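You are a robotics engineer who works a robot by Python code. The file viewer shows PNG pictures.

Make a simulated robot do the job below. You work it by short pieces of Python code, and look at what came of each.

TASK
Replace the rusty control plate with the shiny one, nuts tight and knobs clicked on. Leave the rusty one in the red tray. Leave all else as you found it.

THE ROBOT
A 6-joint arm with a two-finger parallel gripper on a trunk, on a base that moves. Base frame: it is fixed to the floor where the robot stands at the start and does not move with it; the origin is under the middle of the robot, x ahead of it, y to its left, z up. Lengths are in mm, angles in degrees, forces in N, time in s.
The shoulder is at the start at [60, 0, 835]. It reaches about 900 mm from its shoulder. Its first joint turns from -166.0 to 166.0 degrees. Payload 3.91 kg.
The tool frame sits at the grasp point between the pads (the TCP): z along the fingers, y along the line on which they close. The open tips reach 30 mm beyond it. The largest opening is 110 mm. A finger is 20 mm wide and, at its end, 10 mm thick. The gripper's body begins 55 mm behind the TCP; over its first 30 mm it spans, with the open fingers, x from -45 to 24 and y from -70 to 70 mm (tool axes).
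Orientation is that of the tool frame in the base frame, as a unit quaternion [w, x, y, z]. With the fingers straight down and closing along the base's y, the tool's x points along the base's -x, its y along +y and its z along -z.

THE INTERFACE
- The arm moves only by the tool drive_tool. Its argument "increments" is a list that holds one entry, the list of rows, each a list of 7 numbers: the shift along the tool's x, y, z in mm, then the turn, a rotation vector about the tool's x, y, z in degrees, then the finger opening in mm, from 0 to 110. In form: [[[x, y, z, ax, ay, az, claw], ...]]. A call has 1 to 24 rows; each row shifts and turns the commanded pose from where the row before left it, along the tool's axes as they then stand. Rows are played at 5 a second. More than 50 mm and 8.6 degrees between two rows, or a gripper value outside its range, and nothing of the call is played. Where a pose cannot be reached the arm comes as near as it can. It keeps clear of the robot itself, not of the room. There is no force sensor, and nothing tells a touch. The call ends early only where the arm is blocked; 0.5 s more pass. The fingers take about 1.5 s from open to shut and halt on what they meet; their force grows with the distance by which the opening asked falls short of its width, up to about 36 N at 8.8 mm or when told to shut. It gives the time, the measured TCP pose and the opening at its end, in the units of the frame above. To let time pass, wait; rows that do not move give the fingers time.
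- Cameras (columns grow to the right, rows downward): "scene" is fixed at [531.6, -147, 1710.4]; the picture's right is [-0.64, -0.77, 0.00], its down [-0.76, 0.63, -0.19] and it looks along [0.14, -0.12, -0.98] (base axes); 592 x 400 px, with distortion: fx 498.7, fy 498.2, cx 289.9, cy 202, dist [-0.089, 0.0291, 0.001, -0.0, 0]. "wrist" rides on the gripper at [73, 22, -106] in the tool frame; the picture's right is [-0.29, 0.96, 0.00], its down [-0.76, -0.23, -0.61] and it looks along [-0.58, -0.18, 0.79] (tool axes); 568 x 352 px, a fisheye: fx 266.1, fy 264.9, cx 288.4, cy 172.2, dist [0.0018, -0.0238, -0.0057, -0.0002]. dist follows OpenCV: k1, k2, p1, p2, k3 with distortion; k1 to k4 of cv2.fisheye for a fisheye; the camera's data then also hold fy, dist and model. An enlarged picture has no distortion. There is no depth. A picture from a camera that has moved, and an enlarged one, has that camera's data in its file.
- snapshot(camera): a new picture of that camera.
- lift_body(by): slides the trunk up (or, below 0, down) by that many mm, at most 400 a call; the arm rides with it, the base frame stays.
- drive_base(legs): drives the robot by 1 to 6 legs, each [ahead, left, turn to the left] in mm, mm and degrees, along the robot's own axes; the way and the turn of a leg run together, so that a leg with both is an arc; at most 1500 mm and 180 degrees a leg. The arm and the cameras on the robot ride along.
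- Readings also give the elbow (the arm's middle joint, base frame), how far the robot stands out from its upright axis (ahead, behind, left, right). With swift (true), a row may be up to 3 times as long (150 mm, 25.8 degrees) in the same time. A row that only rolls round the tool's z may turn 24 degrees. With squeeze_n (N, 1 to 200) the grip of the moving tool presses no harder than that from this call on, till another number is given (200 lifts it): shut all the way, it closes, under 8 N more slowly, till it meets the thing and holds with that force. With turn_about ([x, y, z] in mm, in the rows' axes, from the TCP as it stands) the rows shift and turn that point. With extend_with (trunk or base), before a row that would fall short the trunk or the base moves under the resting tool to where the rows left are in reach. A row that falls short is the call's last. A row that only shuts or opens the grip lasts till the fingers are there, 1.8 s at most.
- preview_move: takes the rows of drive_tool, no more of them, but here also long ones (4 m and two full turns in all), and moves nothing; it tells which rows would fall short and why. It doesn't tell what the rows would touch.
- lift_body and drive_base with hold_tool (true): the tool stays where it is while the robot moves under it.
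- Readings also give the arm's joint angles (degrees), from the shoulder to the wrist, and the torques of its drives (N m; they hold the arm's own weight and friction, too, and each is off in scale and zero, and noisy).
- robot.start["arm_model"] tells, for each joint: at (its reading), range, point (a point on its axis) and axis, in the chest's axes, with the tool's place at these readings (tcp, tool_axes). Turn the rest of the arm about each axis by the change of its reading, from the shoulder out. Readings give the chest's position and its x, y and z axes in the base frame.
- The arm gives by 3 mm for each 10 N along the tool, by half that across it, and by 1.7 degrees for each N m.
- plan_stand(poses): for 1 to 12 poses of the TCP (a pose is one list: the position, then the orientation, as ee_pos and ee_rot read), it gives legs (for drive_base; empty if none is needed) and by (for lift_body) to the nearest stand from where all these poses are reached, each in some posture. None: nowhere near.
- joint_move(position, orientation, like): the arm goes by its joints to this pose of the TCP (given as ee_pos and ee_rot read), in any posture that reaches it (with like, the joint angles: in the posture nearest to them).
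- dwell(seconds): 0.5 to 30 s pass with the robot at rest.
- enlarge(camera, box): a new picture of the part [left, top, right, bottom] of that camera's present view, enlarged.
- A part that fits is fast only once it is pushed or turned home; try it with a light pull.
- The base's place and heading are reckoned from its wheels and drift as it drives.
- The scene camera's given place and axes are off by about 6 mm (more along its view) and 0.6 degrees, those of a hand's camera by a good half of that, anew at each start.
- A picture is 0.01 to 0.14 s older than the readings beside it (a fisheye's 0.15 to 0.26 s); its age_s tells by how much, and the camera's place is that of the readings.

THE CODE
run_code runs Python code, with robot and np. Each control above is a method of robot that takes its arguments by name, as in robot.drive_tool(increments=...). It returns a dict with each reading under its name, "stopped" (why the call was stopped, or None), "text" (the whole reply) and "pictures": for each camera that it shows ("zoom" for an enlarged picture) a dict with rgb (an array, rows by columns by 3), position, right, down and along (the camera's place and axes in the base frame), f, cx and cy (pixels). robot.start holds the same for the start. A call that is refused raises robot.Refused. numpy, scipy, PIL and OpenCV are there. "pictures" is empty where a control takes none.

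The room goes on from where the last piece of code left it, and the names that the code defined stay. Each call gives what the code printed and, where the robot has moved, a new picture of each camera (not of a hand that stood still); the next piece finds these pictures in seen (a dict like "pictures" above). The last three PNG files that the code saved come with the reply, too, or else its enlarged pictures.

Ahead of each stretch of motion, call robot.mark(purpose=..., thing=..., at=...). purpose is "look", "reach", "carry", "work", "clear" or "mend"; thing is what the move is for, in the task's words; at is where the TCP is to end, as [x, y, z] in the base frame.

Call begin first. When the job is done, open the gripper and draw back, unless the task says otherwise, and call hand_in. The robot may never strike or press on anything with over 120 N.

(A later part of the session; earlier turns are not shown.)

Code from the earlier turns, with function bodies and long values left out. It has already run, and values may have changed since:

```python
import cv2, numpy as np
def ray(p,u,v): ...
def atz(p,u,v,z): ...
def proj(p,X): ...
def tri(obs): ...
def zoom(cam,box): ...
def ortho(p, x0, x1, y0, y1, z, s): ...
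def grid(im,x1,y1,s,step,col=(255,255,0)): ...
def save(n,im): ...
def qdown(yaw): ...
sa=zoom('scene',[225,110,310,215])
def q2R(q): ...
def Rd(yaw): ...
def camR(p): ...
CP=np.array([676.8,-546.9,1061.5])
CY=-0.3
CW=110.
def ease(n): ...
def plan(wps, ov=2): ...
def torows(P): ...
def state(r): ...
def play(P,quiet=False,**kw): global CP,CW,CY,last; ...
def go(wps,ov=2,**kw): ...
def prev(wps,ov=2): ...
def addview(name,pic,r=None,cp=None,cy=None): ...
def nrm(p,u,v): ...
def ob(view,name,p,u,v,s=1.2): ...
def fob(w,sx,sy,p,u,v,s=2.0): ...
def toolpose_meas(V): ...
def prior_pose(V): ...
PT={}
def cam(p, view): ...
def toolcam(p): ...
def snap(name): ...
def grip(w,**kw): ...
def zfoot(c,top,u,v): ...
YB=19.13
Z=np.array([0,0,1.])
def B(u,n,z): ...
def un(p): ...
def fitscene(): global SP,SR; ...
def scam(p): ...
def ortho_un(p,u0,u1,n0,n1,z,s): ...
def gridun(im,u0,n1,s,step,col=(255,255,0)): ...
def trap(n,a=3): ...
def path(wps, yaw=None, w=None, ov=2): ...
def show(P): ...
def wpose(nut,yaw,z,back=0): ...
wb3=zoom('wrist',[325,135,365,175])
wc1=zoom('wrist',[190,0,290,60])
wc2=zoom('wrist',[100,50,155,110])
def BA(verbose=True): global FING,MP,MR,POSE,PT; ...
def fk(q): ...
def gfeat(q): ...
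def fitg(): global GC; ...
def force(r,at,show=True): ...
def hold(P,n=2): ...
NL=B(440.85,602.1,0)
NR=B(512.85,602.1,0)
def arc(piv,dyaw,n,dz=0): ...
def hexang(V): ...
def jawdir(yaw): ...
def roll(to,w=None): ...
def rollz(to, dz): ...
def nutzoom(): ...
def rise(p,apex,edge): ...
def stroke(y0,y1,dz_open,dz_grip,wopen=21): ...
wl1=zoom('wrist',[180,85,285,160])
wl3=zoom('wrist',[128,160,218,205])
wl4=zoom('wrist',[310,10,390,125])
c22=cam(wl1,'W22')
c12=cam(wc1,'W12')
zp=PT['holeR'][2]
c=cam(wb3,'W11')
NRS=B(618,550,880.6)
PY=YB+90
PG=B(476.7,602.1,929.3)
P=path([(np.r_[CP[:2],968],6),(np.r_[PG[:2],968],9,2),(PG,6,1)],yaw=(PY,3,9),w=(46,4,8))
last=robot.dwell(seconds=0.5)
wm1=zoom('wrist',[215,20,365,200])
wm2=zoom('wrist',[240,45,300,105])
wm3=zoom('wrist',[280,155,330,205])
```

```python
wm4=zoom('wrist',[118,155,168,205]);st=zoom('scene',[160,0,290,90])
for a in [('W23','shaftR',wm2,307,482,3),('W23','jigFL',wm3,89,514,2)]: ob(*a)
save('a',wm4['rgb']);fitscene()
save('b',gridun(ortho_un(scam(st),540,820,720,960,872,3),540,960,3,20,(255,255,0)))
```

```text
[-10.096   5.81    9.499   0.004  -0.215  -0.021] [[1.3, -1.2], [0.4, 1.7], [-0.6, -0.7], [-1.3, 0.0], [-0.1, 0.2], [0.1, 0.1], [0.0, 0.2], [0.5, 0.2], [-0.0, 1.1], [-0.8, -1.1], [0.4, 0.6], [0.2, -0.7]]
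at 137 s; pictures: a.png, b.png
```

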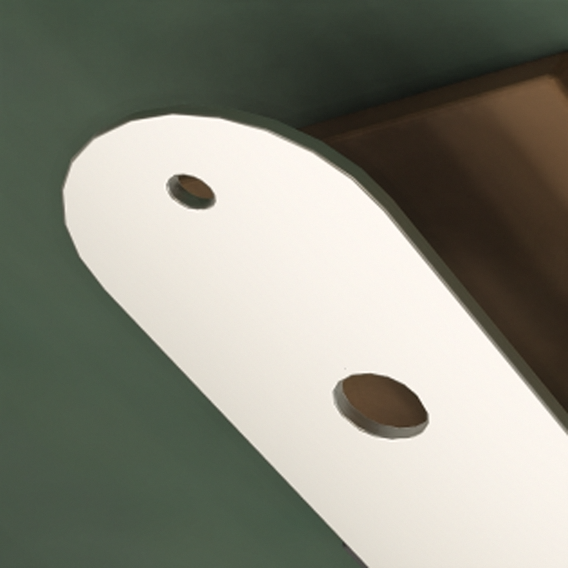

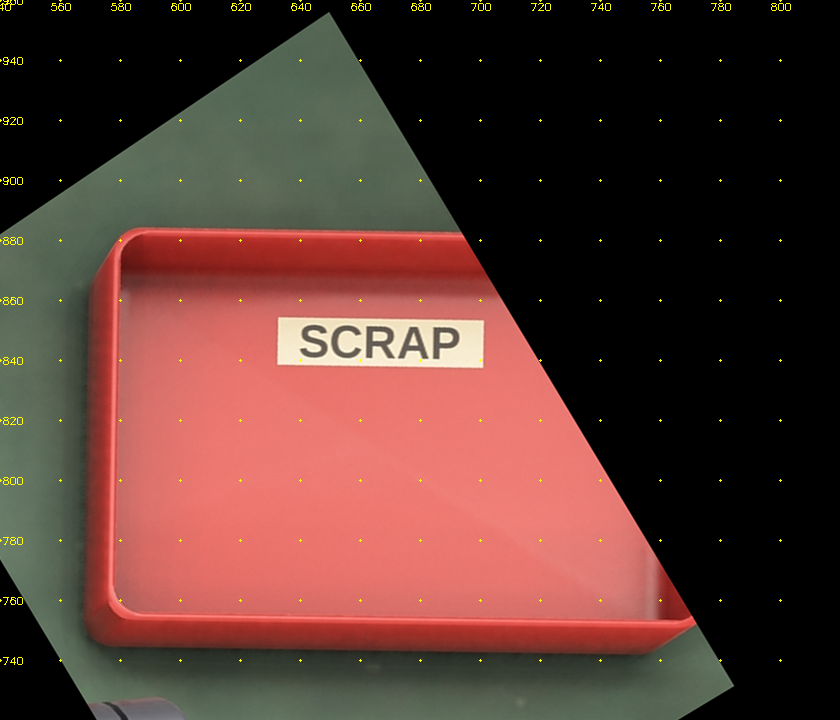

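```python
for a in [('W23','shr',wm4,191,192),('W23','shR',wm4,381,406)]: ob(*a)
s=BA(False);pp,Rm=POSE['W23'];print(pp-CP,un(pp))
zt=(Rm.T@(PT['holeR']-pp))[2];print('plate top tool z',zt)
hR=atz(toolcam(wm2),325,347,zt);hL=atz(toolcam(wm3),314,289,zt);print(hR,hL,atz(toolcam(wm1),176,45,zt),np.linalg.norm(hR-hL))
print('shafts',Rm.T@(PT['shaftR']-pp),Rm.T@(PT['shaftL']-pp))
print('edges',atz(toolcam(wm3),0,55,zt),atz(toolcam(wm3),186,500,zt),atz(toolcam(wm3),450,0,zt),atz(toolcam(wm3),558,420,zt))
```

```text
mount [  74.877   20.039 -108.984] [0.254 0.176 0.615] rot [-0.319 -0.082  0.311] fing [-0.343  0.919  0.104] cost 72.4 219
 big: []
[0.681 0.157 0.864] [476.775 602.795 930.164]
plate top tool z 27.282862769011423
[36.056  0.87  27.283] [-35.928   0.878  27.283] [65.79   0.847 27.283] 71.98432929718493
shafts [35.96   0.812  4.484] [-36.253   0.679   4.194]
edges [ -6.355 -16.234  27.283] [-56.262 -16.277  27.283] [-11.83   17.644  27.283] [-56.662  17.531  27.283]
at 137 s; pictures: none, as the robot has not moved
```

```python
tg=CP+Rd(CY).apply([0,0.8,0.5])
go([(tg,None,38,2)],quiet=True)
grip(0);force(last,CP-Z*28)
RUST_GRIP=CP.copy()
wn0=zoom('wrist',[240,45,300,105])
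robot.mark(purpose='carry',thing='rusty control plate off the shafts',at=(CP+[0,0,40]).tolist())
play(path([(CP+[0,0,9],4),(CP+[0,0,42],5,1)]));force(last,CP-Z*28)
wn1=zoom('wrist',[215,20,365,200])
save('a',np.hstack([wn0['rgb'],wn1['rgb']]))
```

```text
t 138.2 cmd [ 724.32 -253.32  928.8 ] 109.13 | err [ 1.3 -0.3  0.7] [0.04 0.25 0.25] w 33.0 stop None
   q [-24.5, 15.4, 0.0, 79.4, 0.1, 85.4, -85.1] tau [0.3, -11.06, 0.46, -7.33, -0.09, 0.18, 0.04]
   on hand: F(u,n,z) [0.  0.2 1.7] Mz 0.0 dtau [ 0.02 -0.05  0.79  0.01  0.03  0.  ]
t 140.2 cmd [ 724.32 -253.32  970.8 ] 109.13 | err [ 0.5 -0.4  1.1] [0.01 0.41 0.15] w 33.0 stop None
   q [-24.5, 14.7, 0.0, 73.2, 0.1, 92.4, -85.2] tau [0.19, -11.16, 0.41, -8.56, -0.14, 0.1, 0.06]
   on hand: F(u,n,z) [-0.1 -0.2 -0.7] Mz 0.02 dtau [-0.09 -0.23 -0.32 -0.04 -0.05  0.02]
at 140 s; pictures: scene, wrist, a.png
```

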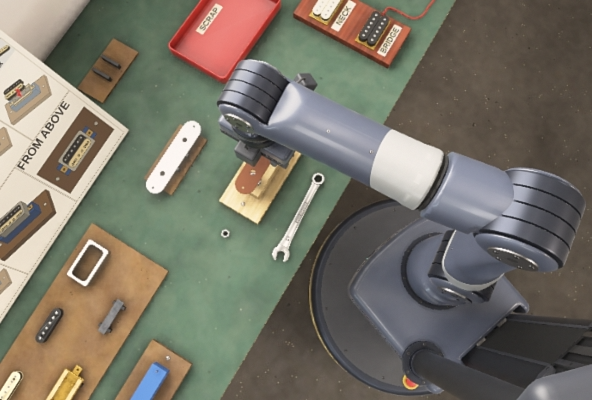

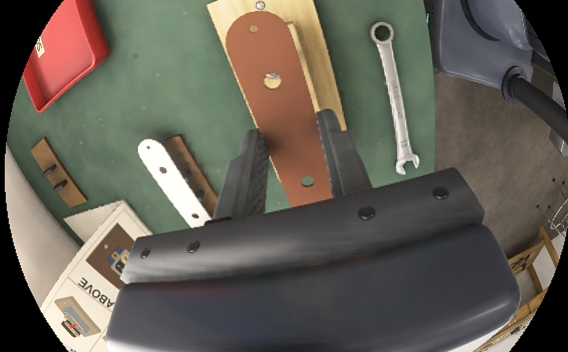

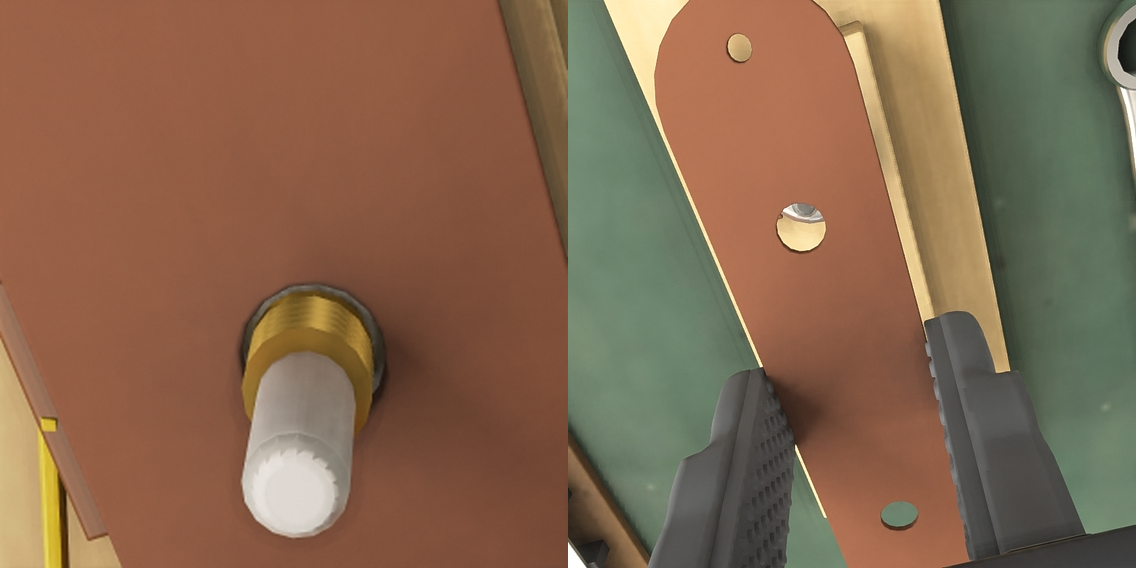

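```python
TR=B(673,803,883.5)
P=path([(np.r_[TR[:2],955],10),(TR+[0,0,6],7,3),(TR,3,1)]);show(P)
print(robot.preview_move(increments=[torows(P)])['text'])
robot.mark(purpose='carry',thing='rusty control plate into the red tray',at=TR.tolist())
play(hold(P,1));force(last,CP-Z*28)
last=robot.dwell(seconds=0.5);force(last,CP-Z*28)
wo1=zoom('wrist',[215,20,365,200])
```

```text
[[481.9 606.6 970.4 109.1   0. ]
 [496.3 621.4 969.2 109.1   0. ]
 [518.1 643.9 967.5 109.1   0. ]
 [545.2 671.6 965.3 109.1   0. ]
 [574.8 702.2 962.9 109.1   0. ]
 [604.5 732.7 960.5 109.1   0. ]
 [631.6 760.4 958.3 109.1   0. ]
 [653.4 782.9 953.1 109.1   0. ]
 [667.8 797.7 942.8 109.1   0. ]
 [673.  803.  929.4 109.1   0. ]
 [673.  803.  915.1 109.1   0. ]
 [673.  803.  902.2 109.1   0. ]
 [673.  803.  892.9 109.1   0. ]
 [673.  803.  888.  109.1   0. ]
 [673.  803.  885.  109.1   0. ]
 [673.  803.  883.5 109.1   0. ]]
every row is in reach
t 143.7 cmd [ 979.21 -372.68  883.5 ] 109.13 | err [ 0.7 -0.3  0.4] [ 0.03 -0.16  0.15] w 33.0 stop None
   q [-4.5, 55.6, 0.0, 25.1, 0.1, 99.1, -105.2] tau [0.16, -20.86, 0.33, -7.74, -0.25, 0.25, 0.06]
   on hand: F(u,n,z) [-0.3  0.5  1.5] Mz 0.02 dtau [-0.12  1.23  0.5  -0.15  0.11  0.02]
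   on hand: F(u,n,z) [-0.1  0.1  2.5] Mz 0.02 dtau [ 0.02  1.56  0.88 -0.03  0.02  0.02]
at 144 s; pictures: scene, wrist, 255_zoom.png
```

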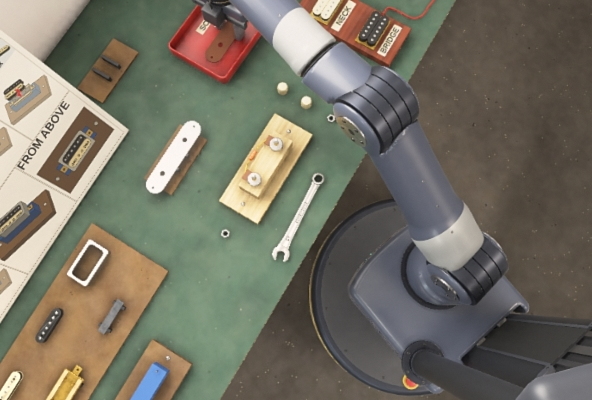

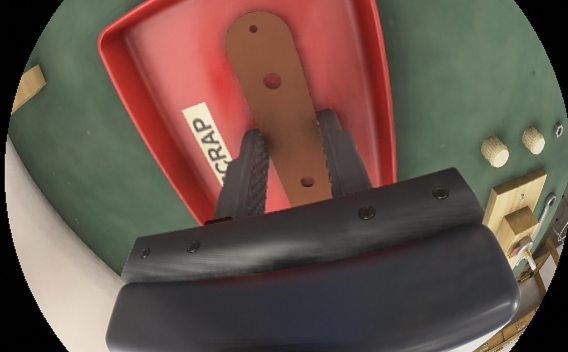

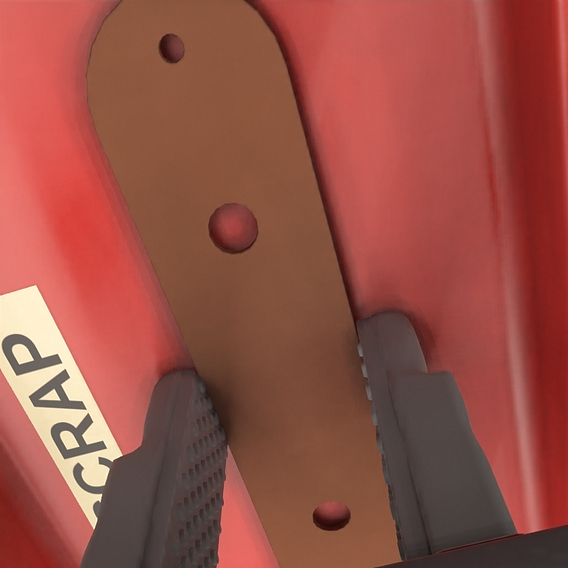

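```python
sj=zoom('scene',[230,120,300,200]);ss=zoom('scene',[150,135,205,180])
save('a',sj['rgb']);save('b',gridun(ortho_un(scam(ss),360,460,715,785,869.5,8),360,785,8,10,(255,0,0)))
```

```text
at 144 s; pictures: a.png, b.png
```

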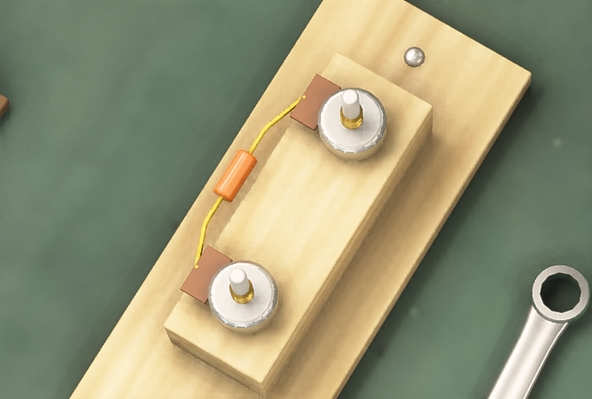

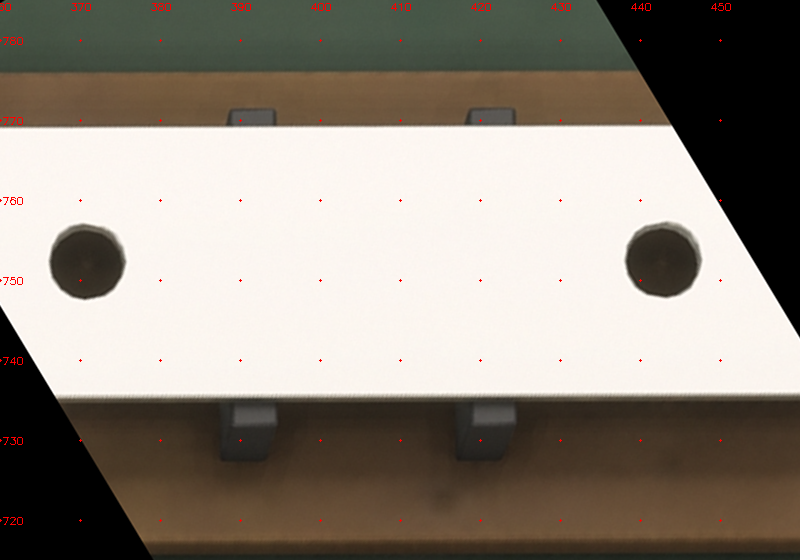

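```python
robot.mark(purpose='clear',thing='rusty control plate',at=(CP+[0,0,40]).tolist())
grip(46,quiet=True)
SG=B(406.6,751.5,904)
P=path([(np.r_[CP[:2],935],5),(np.r_[SG[:2],935],10,2),(SG,5,3)],yaw=(PY+0.2,4,6));show(P)
robot.mark(purpose='reach',thing='shiny control plate',at=SG.tolist())
play(P);last=robot.dwell(seconds=0.5);state(last);force(last,CP-Z*30)
W24=snap('W24');wp1=zoom('wrist',[215,20,365,200]);wp2=zoom('wrist',[240,45,300,105]);wp3=zoom('wrist',[280,150,330,200]);wp4=zoom('wrist',[235,5,285,55])
save('a',np.vstack([np.hstack([wp1['rgb'],wp2['rgb']]),np.hstack([wp3['rgb'],wp4['rgb']])]))
```

```text
[[673.  803.  888.6 109.1  46. ]
 [673.  803.  901.5 109.1  46. ]
 [673.  803.  917.  109.1  46. ]
 [666.  801.6 929.9 109.1  46. ]
 [646.4 797.9 935.  109.1  46. ]
 [616.8 792.1 935.  109.2  46. ]
 [580.1 785.  935.  109.2  46. ]
 [539.8 777.2 935.  109.3  46. ]
 [499.5 769.5 935.  109.3  46. ]
 [462.8 762.4 935.  109.3  46. ]
 [433.2 756.6 931.9 109.3  46. ]
 [413.6 752.9 924.2 109.3  46. ]
 [406.6 751.5 914.8 109.3  46. ]
 [406.6 751.5 907.1 109.3  46. ]
 [406.6 751.5 904.  109.3  46. ]]
t 148.7 cmd [ 843.25 -137.87  904.  ] 109.33 | err [ 0.6 -0.4  0. ] [-0.   -0.   -0.11] w 45.8 stop None
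   q [-30.4, 41.9, 0.0, 45.8, 0.0, 92.3, -79.2] tau [0.52, -19.35, 0.41, -8.04, -0.15, 0.05, 0.03]
t 149.2 cmd [ 843.25 -137.87  904.  ] 109.33 | err [ 0.7 -0.5  0.2] [-0.   -0.   -0.11] w 45.8 stop None
   q [-30.4, 41.9, 0.0, 45.7, 0.0, 92.4, -79.2] tau [0.23, -18.95, 0.44, -8.33, -0.14, 0.13, 0.04]
   on hand: F(u,n,z) [-0.1 -0.1 -0.1] Mz 0.0 dtau [-0.05 -0.02 -0.08 -0.04 -0.01  0.  ]
at 149 s; pictures: scene, wrist, a.png
```

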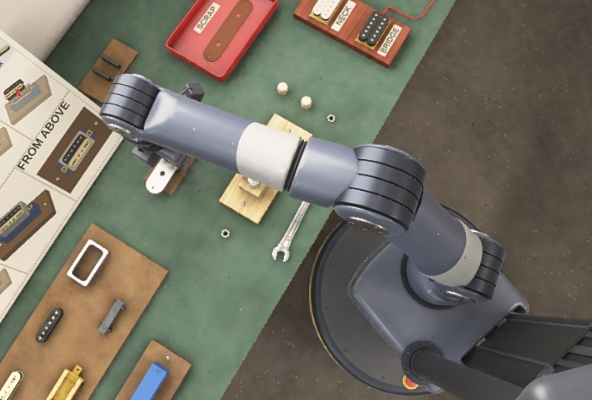

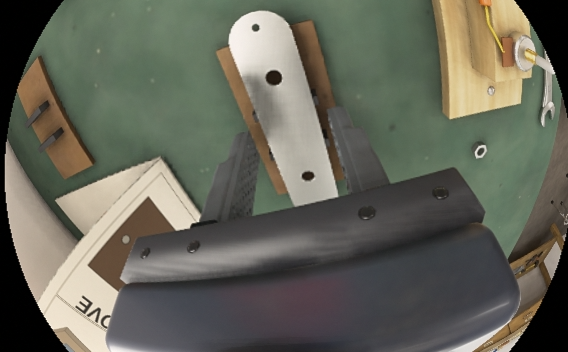

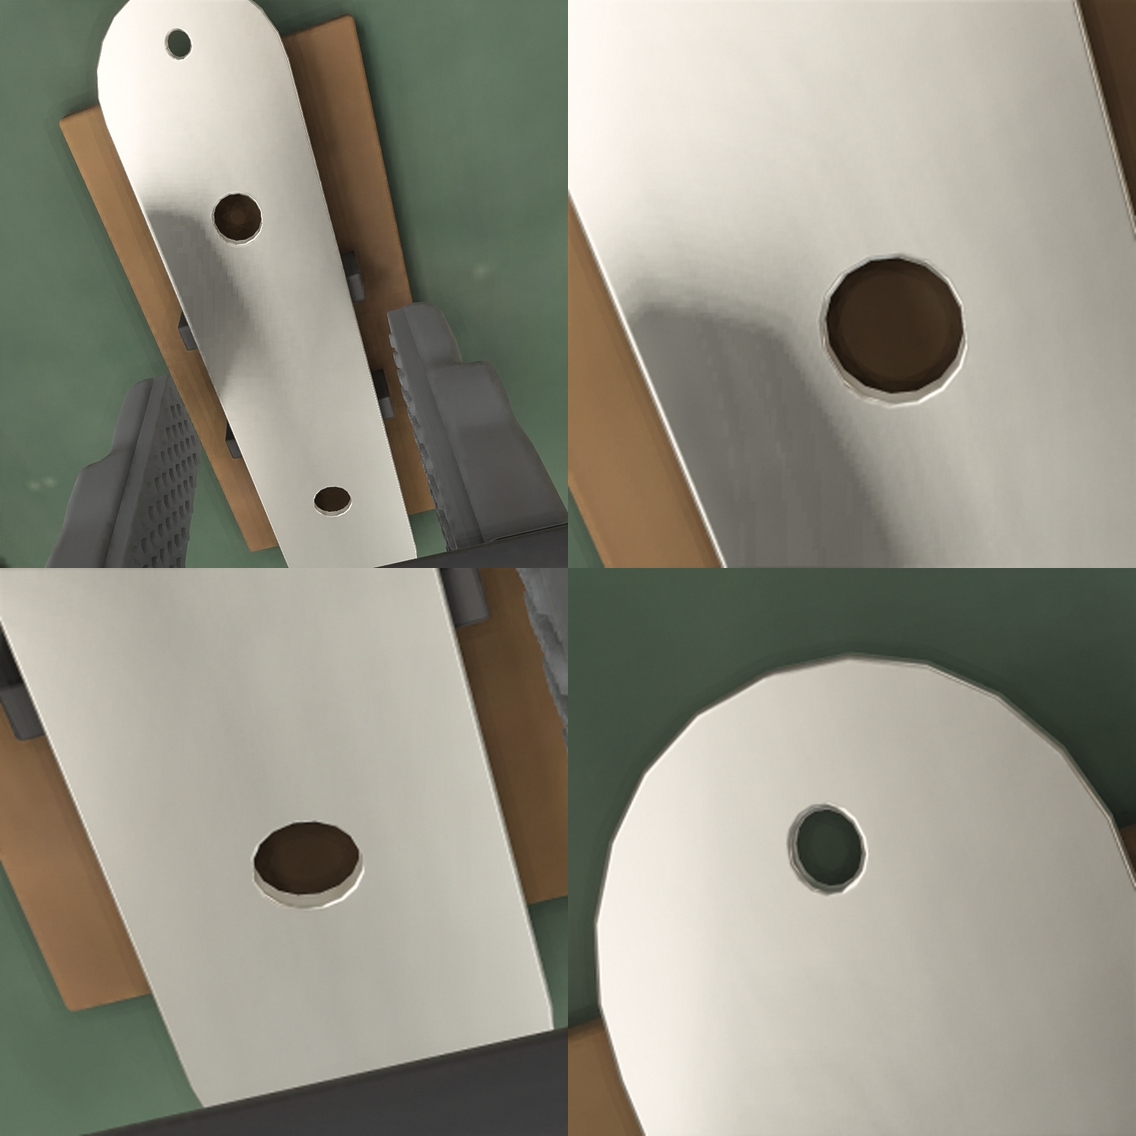

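```python
wp5=zoom('wrist',[430,95,535,170])
for a in [('W24','shR',wp2,894-568,330,1.5),('W24','shL',wp3,308,865-568,1.5),('W24','shr',wp4,827-568,849-568,1.5)]: ob(*a)
s=BA(False);pp,Rm=POSE['W24'];print(pp-CP,un(pp))
for zt in ((Rm.T@((PT['shR']+PT['shL'])/2-pp))[2],):
    hR=atz(toolcam(wp2),894-568,330,zt);hL=atz(toolcam(wp3),308,865-568,zt);print(hR,hL,atz(toolcam(wp4),827-568,849-568,zt),np.linalg.norm(hR-hL))
    print('hole dia',np.linalg.norm(atz(toolcam(wp2),820-568,330,zt)-atz(toolcam(wp2),968-568,330,zt)))
print('ribs',[atz(toolcam(wp1),u,v,zt+2).round(1) for u,v in [(363,298),(394,417),(184,350),(231,459),(360,277),(390,398)]])
```

```text
mount [  74.826   20.003 -108.945] [0.24  0.172 0.604] rot [-0.329 -0.073  0.31 ] fing [-0.348  0.911  0.103] cost 73.4 225
 big: []
[ 0.557 -0.042 -0.411] [406.823 752.012 903.589]
[35.64   0.59  32.253] [-36.274   0.602  32.253] [65.484  0.559 32.253] 71.9140214068442
hole dia 9.678975279320197
ribs [array([12.2, 19.8, 34.3]), array([-18. ,  20.1,  34.3]), array([ 12.2, -19.8,  34.3]), array([-17.9, -19.7,  34.3]), array([16.7, 20.2, 34.3]), array([-12.8,  20.2,  34.3])]
at 149 s; pictures: 268_zoom.png
```

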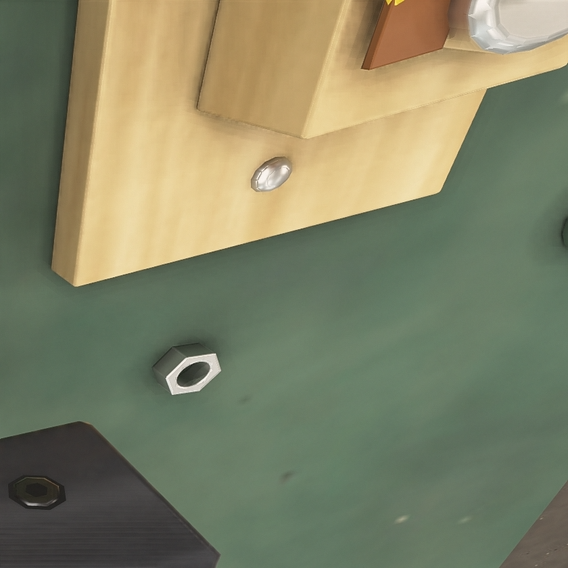

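```python
tg=CP+Rd(CY).apply([-0.3,0.6,5.5])
robot.mark(purpose='reach',thing='shiny control plate',at=tg.tolist())
play(path([(tg,3)],w=(41,0,3)),quiet=True)
grip(0);force(last,CP-Z*28)
HOV=B(476.6,602.05,960)
P=path([(np.r_[CP[:2],972],6),(np.r_[HOV[:2],972],9,2),(HOV,4,2)],yaw=(PY,4,6));show(P)
robot.mark(purpose='carry',thing='shiny control plate onto the shafts',at=B(476.6,602.05,929.5).tolist())
play(P);last=robot.dwell(seconds=0.5);state(last);force(last,CP-Z*30)
W25=snap('W25');wq1=zoom('wrist',[215,20,365,200]);wq2=zoom('wrist',[240,45,300,105]);wq3=zoom('wrist',[280,150,330,200]);wq4=zoom('wrist',[195,0,335,60])
save('a',np.vstack([np.hstack([wq1['rgb'],wq2['rgb']]),np.hstack([wq3['rgb'],wq4['rgb']])]))
```

```text
t 151.1 cmd [ 842.58 -137.79  898.5 ] 109.33 | err [ 0.6 -0.3 -0.2] [-0.28  0.2   0.05] w 33.1 stop None
   q [-30.6, 42.0, 0.0, 46.4, -0.1, 91.9, -79.1] tau [0.14, -19.11, 0.32, -8.14, -0.1, 0.01, 0.04]
   on hand: F(u,n,z) [ 0.2 -0.5  0.4] Mz 0.0 dtau [-0.14 -0.17  0.1  -0.   -0.14  0.  ]
[[406.3 750.9 903.7 109.3   0. ]
 [406.3 750.9 917.2 109.3   0. ]
 [406.3 750.9 935.2 109.3   0. ]
 [406.3 750.9 953.3 109.3   0. ]
 [408.6 746.1 966.8 109.3   0. ]
 [414.8 732.8 972.  109.3   0. ]
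 [424.2 713.  972.  109.2   0. ]
 [435.5 689.1 972.  109.2   0. ]
 [447.4 663.8 972.  109.1   0. ]
 [458.7 640.  972.  109.1   0. ]
 [468.1 620.1 972.  109.1   0. ]
 [474.3 606.8 970.2 109.1   0. ]
 [476.6 602.  966.  109.1   0. ]
 [476.6 602.  961.8 109.1   0. ]
 [476.6 602.  960.  109.1   0. ]]
t 154.4 cmd [ 724.99 -252.98  960.  ] 109.13 | err [-0.2 -1.1  1.9] [-0.28  0.2   0.25] w 33.1 stop None
   q [-24.7, 14.7, 0.0, 74.8, -0.1, 90.7, -84.9] tau [0.27, -11.39, 0.24, -8.42, -0.14, 0.09, 0.06]
t 154.9 cmd [ 724.99 -252.98  960.  ] 109.13 | err [-0.1 -1.   2.2] [-0.28  0.2   0.25] w 33.1 stop None
   q [-24.7, 14.7, 0.0, 74.8, -0.1, 90.8, -84.9] tau [0.23, -11.06, 0.35, -8.67, -0.14, 0.13, 0.04]
   on hand: F(u,n,z) [-0.1 -0.1 -1.1] Mz 0.0 dtau [-0.05 -0.15 -0.44 -0.04 -0.02  0.  ]
at 155 s; pictures: scene, wrist, a.png
```

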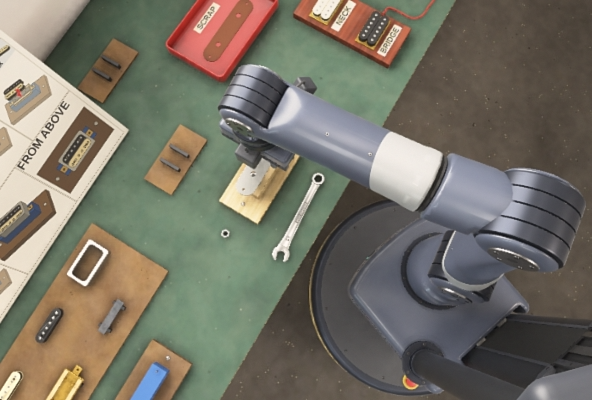

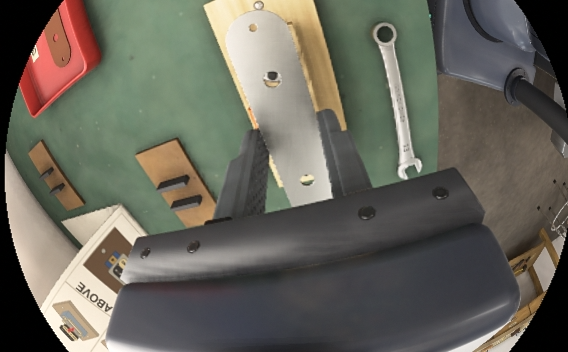

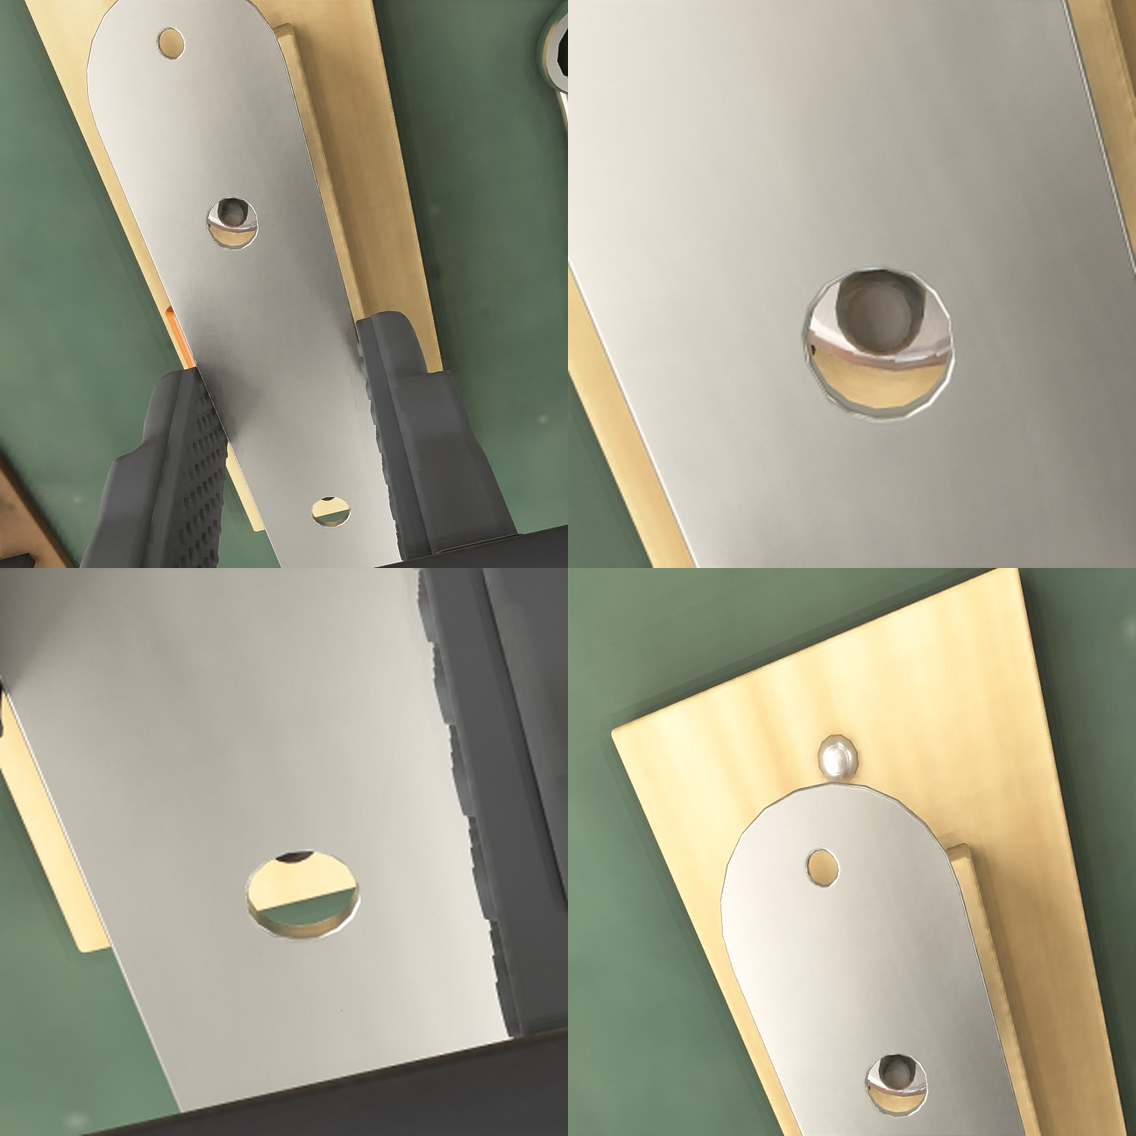

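```python
for a in [('W25','shaftR',wq2,879-568,314,3),('W25','jigFL',wq3,80,953-568,2),('W25','jigFR',wq4,610-568,732-568,1.5)]: ob(*a)
s=BA(False);pp,Rm=POSE['W25'];print(pp-CP,un(pp))
for zt in (26.5,27.0,27.5):
    hR=atz(toolcam(wq2),879-568,344,zt);hL=atz(toolcam(wq3),303,894-568,zt);print(hR,hL,atz(toolcam(wq4),822-568,868-568,zt),np.linalg.norm(hR-hL))
sR=Rm.T@(PT['shaftR']-pp);sL=Rm.T@(PT['shaftL']-pp);print('shafts',sR,sL)
print('NL/NR',Rm.T@(NR+Z*925.7-pp),Rm.T@(NL+Z*925.7-pp))
```

```text
mount [  74.801   19.998 -108.914] [0.228 0.169 0.597] rot [-0.329 -0.071  0.308] fing [-0.352  0.906  0.103] cost 73.8 231
 big: []
[-0.34  -0.301  1.508] [476.773 601.63  961.508]
[36.69   0.195 26.5  ] [-34.57    0.233  26.5  ] [66.279  0.189 26.5  ] 71.25944306852575
[36.549  0.122 27.   ] [-34.973   0.16   27.   ] [66.248  0.115 27.   ] 71.5225598600485
[36.408  0.049 27.5  ] [-35.377   0.087  27.5  ] [66.216  0.042 27.5  ] 71.78567665157125
shafts [35.894 -0.484 35.832] [-36.291  -0.658  35.594]
NL/NR [35.97  -0.506 35.914] [-36.029  -0.712  35.697]
at 155 s; pictures: none, as the robot has not moved
```

```python
t1=CP+Rd(CY).apply([-0.55,-0.64,0]);t1[2]=948
play(path([(np.r_[t1[:2],958],2),(t1,3,1)]));w=force(last,CP-Z*28)
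assert w[2]<6
play(path([(np.r_[t1[:2],936],4)]));w=force(last,CP-Z*28)
assert w[2]<8
play(path([(np.r_[t1[:2],929.0],3)]));last=robot.dwell(seconds=0.5);state(last);force(last,CP-Z*28)
W26=snap('W26');wr1=zoom('wrist',[215,20,365,200]);wr2=zoom('wrist',[240,45,300,105]);wr3=zoom('wrist',[280,155,330,205])
save('a',np.vstack([np.hstack([wr2['rgb'],wr3['rgb']]),np.hstack([wn0['rgb'],wm3['rgb']])]))
```

```text
t 156.0 cmd [ 725.42 -252.25  948.  ] 109.13 | err [-1.3 -1.   0.5] [-0.28  0.2   0.25] w 33.1 stop None
   q [-24.8, 15.1, 0.0, 76.5, -0.1, 88.6, -84.8] tau [0.25, -11.3, 0.44, -8.39, -0.16, 0.08, 0.04]
   on hand: F(u,n,z) [-0.2 -0.3 -0.5] Mz 0.0 dtau [-0.03 -0.3  -0.19 -0.06 -0.07  0.  ]
t 157.1 cmd [ 725.42 -252.25  936.  ] 109.13 | err [ 1.9 -0.8  1.2] [-0.28  0.2   0.25] w 33.1 stop None
   q [-24.6, 15.4, 0.0, 78.3, -0.1, 86.6, -85.0] tau [0.53, -10.92, 0.37, -8.58, -0.21, 0.14, 0.08]
   on hand: F(u,n,z) [-0.5 -0.1 -0.9] Mz 0.04 dtau [ 0.25  0.12 -0.43 -0.11 -0.01  0.04]
t 158.4 cmd [ 725.42 -252.25  929.  ] 109.13 | err [0.2 0.2 1.9] [-0.25  0.04  0.25] w 33.1 stop None
   q [-24.8, 15.5, 0.0, 79.2, -0.1, 85.5, -84.8] tau [-0.62, -8.6, 0.37, -7.26, 0.02, -0.26, 0.1]
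t 158.9 cmd [ 725.42 -252.25  929.  ] 109.13 | err [0.3 0.3 1.9] [-0.25  0.04  0.25] w 33.1 stop None
   q [-24.8, 15.6, 0.0, 79.1, -0.1, 85.5, -84.8] tau [-0.1, -9.23, 0.47, -7.26, 0.05, -0.11, 0.02]
   on hand: F(u,n,z) [ 0.8 -1.1  3.8] Mz -0.02 dtau [-0.38  1.84  0.86  0.15 -0.26 -0.02]
at 159 s; pictures: scene, wrist, a.png
```

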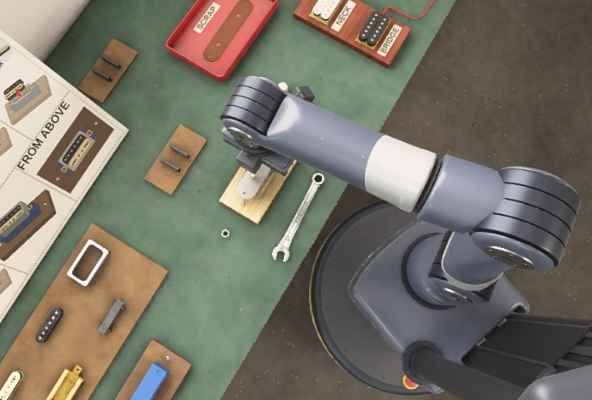

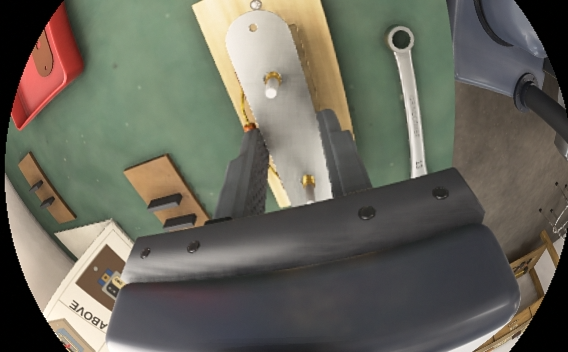

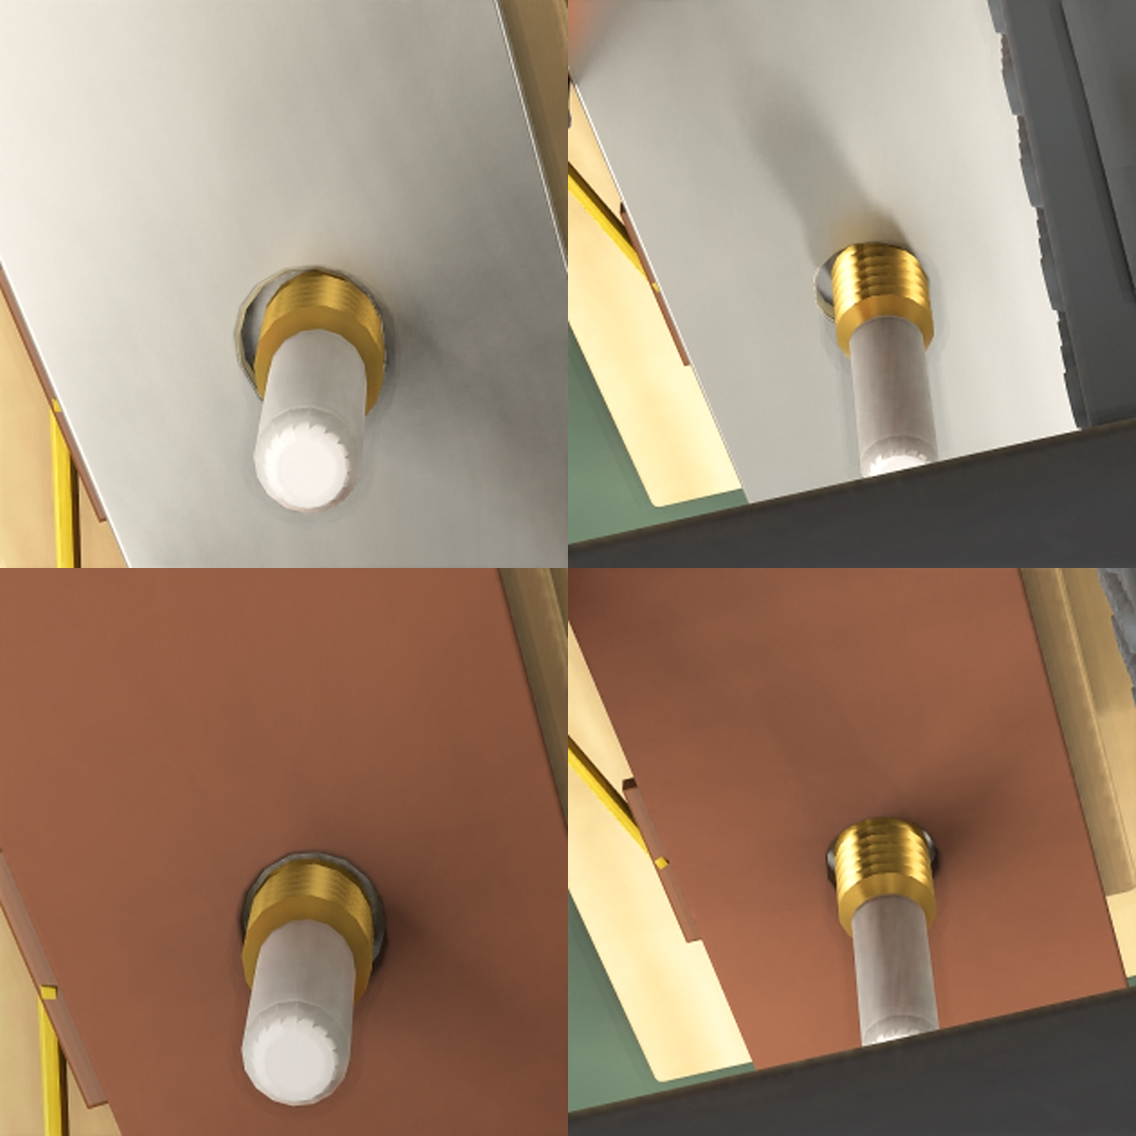

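```python
robot.mark(purpose='clear',thing='shiny control plate',at=(CP+[0,0,40]).tolist())
play([np.r_[CP+Rd(CY).apply([0,0.7,-0.3]),CY,CW]],quiet=True)
grip(44,quiet=True)
tg=B(338.3,602.2,881.3)
P=path([(np.r_[CP[:2],970],5),(np.r_[tg[:2],968],8,1),(tg,8,3)],yaw=(132.5,4,8),w=(24,5,7));show(P)
robot.mark(purpose='reach',thing='left nut',at=tg.tolist())
play(P);last=robot.dwell(seconds=0.5);state(last);force(last,CP-Z*30)
W27=snap('W27');ws1=zoom('wrist',[250,85,330,165])
```

```text
[[476.1 602.  933.4 109.1  44. ]
 [476.1 602.  943.5 109.1  44. ]
 [476.1 602.  955.8 109.1  44. ]
 [476.1 602.  965.9 109.1  44. ]
 [470.5 602.  969.9 110.4  44. ]
 [455.2 602.  969.7 113.   42.7]
 [433.  602.1 969.4 116.9  40. ]
 [407.2 602.1 969.  120.8  36. ]
 [381.4 602.1 968.6 124.7  32. ]
 [359.1 602.2 964.8 128.6  28. ]
 [343.9 602.2 955.  131.2  25.3]
 [338.3 602.2 940.9 132.5  24. ]
 [338.3 602.2 924.6 132.5  24. ]
 [338.3 602.2 908.4 132.5  24. ]
 [338.3 602.2 894.4 132.5  24. ]
 [338.3 602.2 884.8 132.5  24. ]
 [338.3 602.2 881.3 132.5  24. ]]
t 163.7 cmd [ 679.81 -122.27  881.3 ] 132.5 | err [-0.   0.8  1.6] [-0.05 -0.1  -0.04] w 23.5 stop None
   q [-43.3, 22.3, 0.0, 78.9, -0.2, 78.8, -89.4] tau [0.06, -12.65, 0.46, -7.76, -0.15, 0.03, 0.08]
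t 164.2 cmd [ 679.81 -122.27  881.3 ] 132.5 | err [-0.   0.8  1.6] [-0.05 -0.1  -0.04] w 23.5 stop None
   q [-43.3, 22.3, 0.0, 78.9, -0.2, 78.8, -89.4] tau [0.39, -12.91, 0.31, -7.94, -0.14, 0.16, 0.04]
   on hand: F(u,n,z) [-0.2 -0.  -0.2] Mz 0.0 dtau [ 0.11 -0.02 -0.05 -0.04  0.02  0.  ]
at 164 s; pictures: scene, wrist, 293_zoom.png
```

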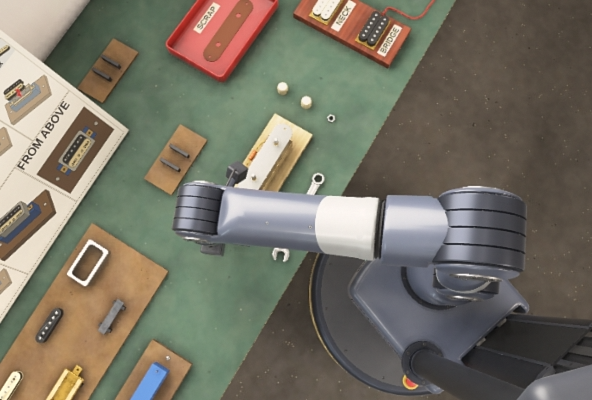

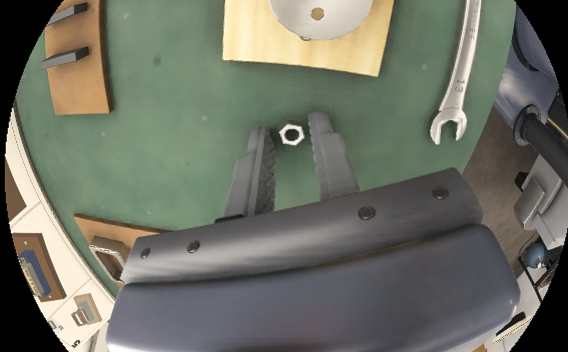

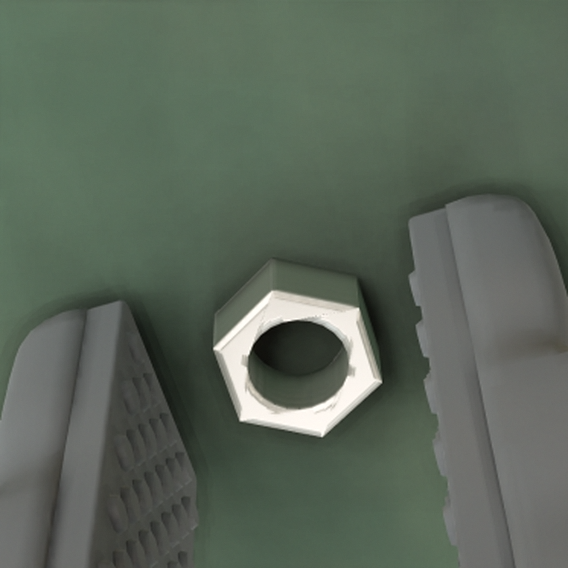

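```python
ws2=zoom('wrist',[205,40,245,80]);ws3=zoom('wrist',[360,55,400,95])
save('a',np.hstack([ws2['rgb'],ws3['rgb']]))
tc=toolcam(ws1)
for zt in (26,27,28):
    V=np.array([atz(tc,u,v,zt) for u,v in [(273,290),(359,308),(383,381),(322,437),(239,421),(213,348)]]);print(hexang(V),np.linalg.norm(V[:3]-V[3:],axis=1))
```

```text
(array([ 1.243,  0.391, 26.   ]), np.float64(0.07774142471271082)) [14.977 14.985 14.966]
(array([ 0.698,  0.245, 27.   ]), np.float64(0.07774142471268922)) [15.088 15.096 15.077]
(array([ 0.152,  0.1  , 28.   ]), np.float64(0.07774142471274521)) [15.199 15.207 15.188]
at 164 s; pictures: a.png
```

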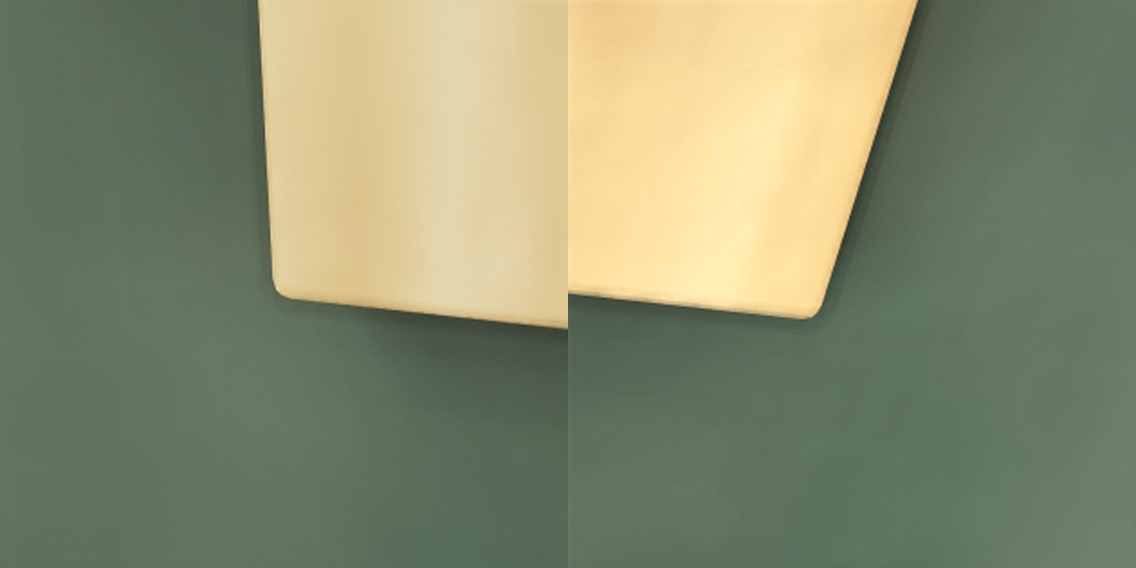

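```python
play(path([(CP+Rd(CY).apply([0.8,0.25,0.4]),1)],w=(18,0,1)),quiet=True)
grip(0);force(last,CP-Z*28)
HV=NL+Z*960.5
P=path([(np.r_[CP[:2],970],7),(np.r_[HV[:2],970],7,2),(HV,4,2)],yaw=(195,2,11));show(P)
robot.mark(purpose='carry',thing='left nut onto its shaft',at=(NL+Z*939).tolist())
play(P);last=robot.dwell(seconds=0.5);state(last);force(last,CP-Z*30)
W28=snap('W28');wt1=nutzoom();wt2=zoom('wrist',[360,60,420,120]);wt3=zoom('wrist',[190,70,240,120])
save('a',np.hstack([wt1['rgb'],wt2['rgb'],wt3['rgb']]))
```

```text
t 165.4 cmd [ 680.17 -123.03  880.9 ] 132.5 | err [ 0.  -0.2  0.9] [ 0.03  0.36 -0.04] w 12.3 stop None
   q [-43.0, 22.4, 0.0, 78.9, 0.2, 78.8, -89.9] tau [0.13, -12.24, 0.4, -7.4, -0.2, 0.16, 0.08]
   on hand: F(u,n,z) [-0.3 -0.1  1.5] Mz 0.04 dtau [-0.15  0.67  0.49 -0.11  0.01  0.04]
[[339.1 602.3 885.6 132.5   0. ]
 [339.1 602.3 898.1 132.5   0. ]
 [339.1 602.3 915.8 134.8   0. ]
 [339.1 602.3 935.1 139.4   0. ]
 [339.1 602.3 952.8 146.4   0. ]
 [344.5 602.3 965.3 153.3   0. ]
 [358.8 602.3 970.  160.3   0. ]
 [378.9 602.2 970.  167.2   0. ]
 [401.1 602.2 970.  174.2   0. ]
 [421.2 602.1 970.  181.1   0. ]
 [435.5 602.1 968.6 188.1   0. ]
 [440.9 602.1 965.2 192.7   0. ]
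 [440.9 602.1 961.9 195.    0. ]
 [440.9 602.1 960.5 195.    0. ]]
t 168.5 cmd [ 713.32 -219.19  960.5 ] 195.0 | err [-0.6  0.3 -0.7] [-0.26  0.2  -0.07] w 12.3 stop None
   q [-29.8, 15.6, 0.0, 74.0, 0.0, 90.6, -165.4] tau [0.58, -10.87, 0.42, -8.05, -0.12, 0.0, 0.1]
t 169.0 cmd [ 713.32 -219.19  960.5 ] 195.0 | err [-0.5  0.3 -0.8] [-0.26  0.2  -0.18] w 12.3 stop None
   q [-29.8, 15.6, 0.0, 74.0, 0.0, 90.6, -165.3] tau [0.18, -10.96, 0.25, -8.35, -0.14, 0.1, 0.07]
   on hand: F(u,n,z) [-0.1 -0.2 -0. ] Mz 0.03 dtau [-0.1   0.24 -0.12 -0.04 -0.05  0.03]
at 169 s; pictures: scene, wrist, a.png
```

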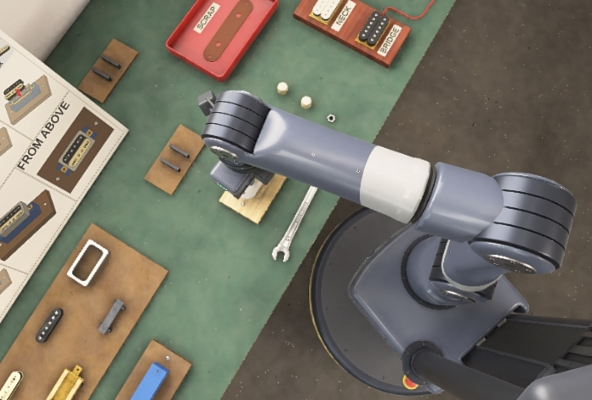

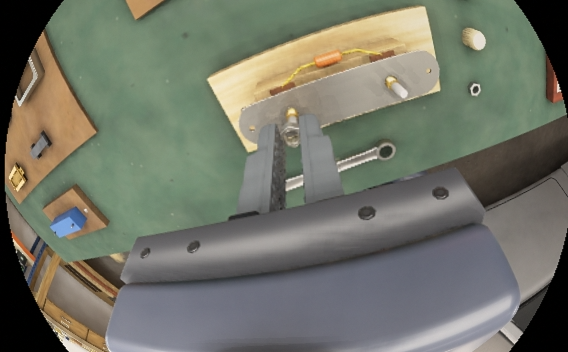

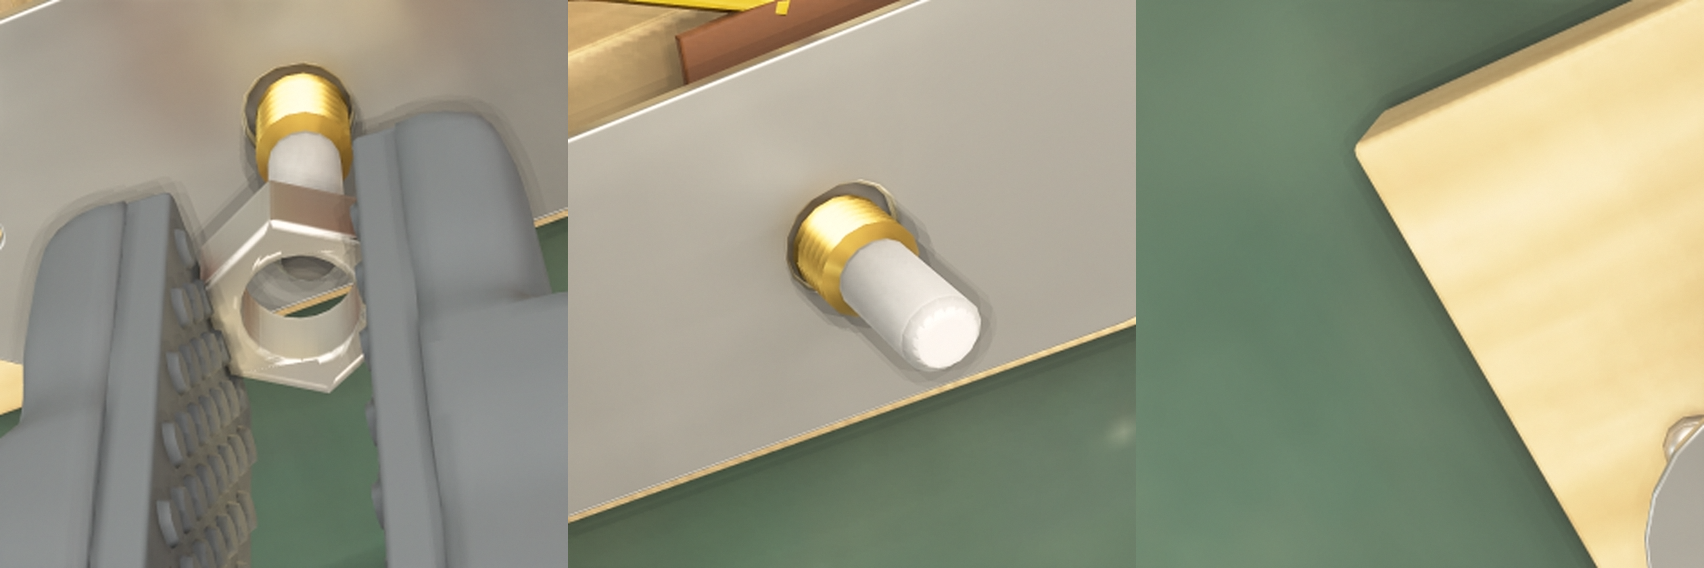

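```python
wt4=zoom('wrist',[410,0,495,100]);save('a',wt4['rgb'])
for a in [('W28','shaftR',wt2,946-568,338,3),('W28','jigFL',wt3,1354-1136,150,3)]: ob(*a)
```

```text
at 169 s; pictures: a.png
```

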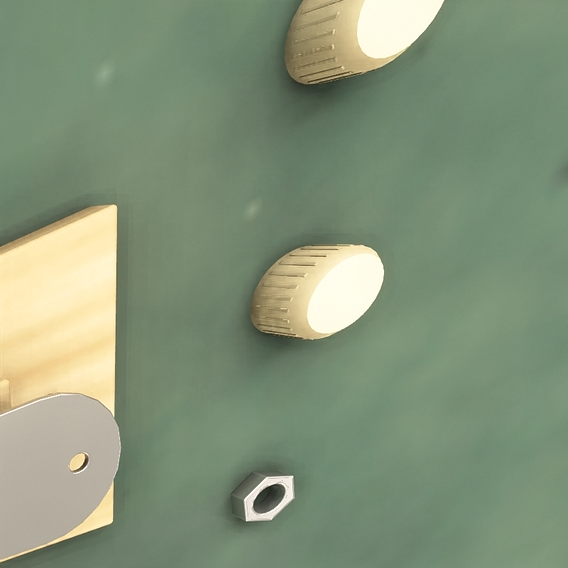

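```python
for a in [('W28','jigFR',wt4,117,204,1.5),('W28','jigNR',wt4,113,523,1.5),('W28','kLplaced',wt4,346,293,1.5)]: ob(*a)
s=BA(False);pp,Rm=POSE['W28'];print(pp-CP,un(pp),un(PT['shaftL']),un(PT['shaftR']))
print('shaft L in tool',Rm.T@(PT['shaftL']-pp),Rm.T@(NL+Z*925.7-pp))
tc=toolcam(wt1)
zp=(Rm.T@(PT['holeL']-pp))[2]
print('shaft edges y',atz(tc,269,165,zp-10),atz(tc,340,165,zp-10),' far top edge',atz(tc,309,279,zp-22.5))
for zt in (26,26.5): print('nut',(atz(tc,272,221,zt)+atz(tc,330,392,zt))/2)
print('nutR on mat',un(atz(cam(wt4,'W28'),269,497,855.5)))
```

```text
mount [  74.802   20.028 -108.939] [0.222 0.163 0.59 ] rot [-0.317 -0.065  0.308] fing [-0.348  0.91   0.103] cost 76.0 241
 big: []
[-0.032  0.781 -0.546] [440.102 602.326 959.954] [440.602 602.017 925.826] [512.758 602.062 925.804]
shaft L in tool [-0.159  0.48  34.129] [-0.058  0.721 34.255]
shaft edges y [ 1.686 -1.773 46.798] [-0.012  3.668 46.798]  far top edge [-2.461  0.081 34.298]
nut [-0.193  0.035 26.   ]
nut [-0.471 -0.039 26.5  ]
nutR on mat [618.018 550.422 855.5  ]
at 169 s; pictures: none, as the robot has not moved
```

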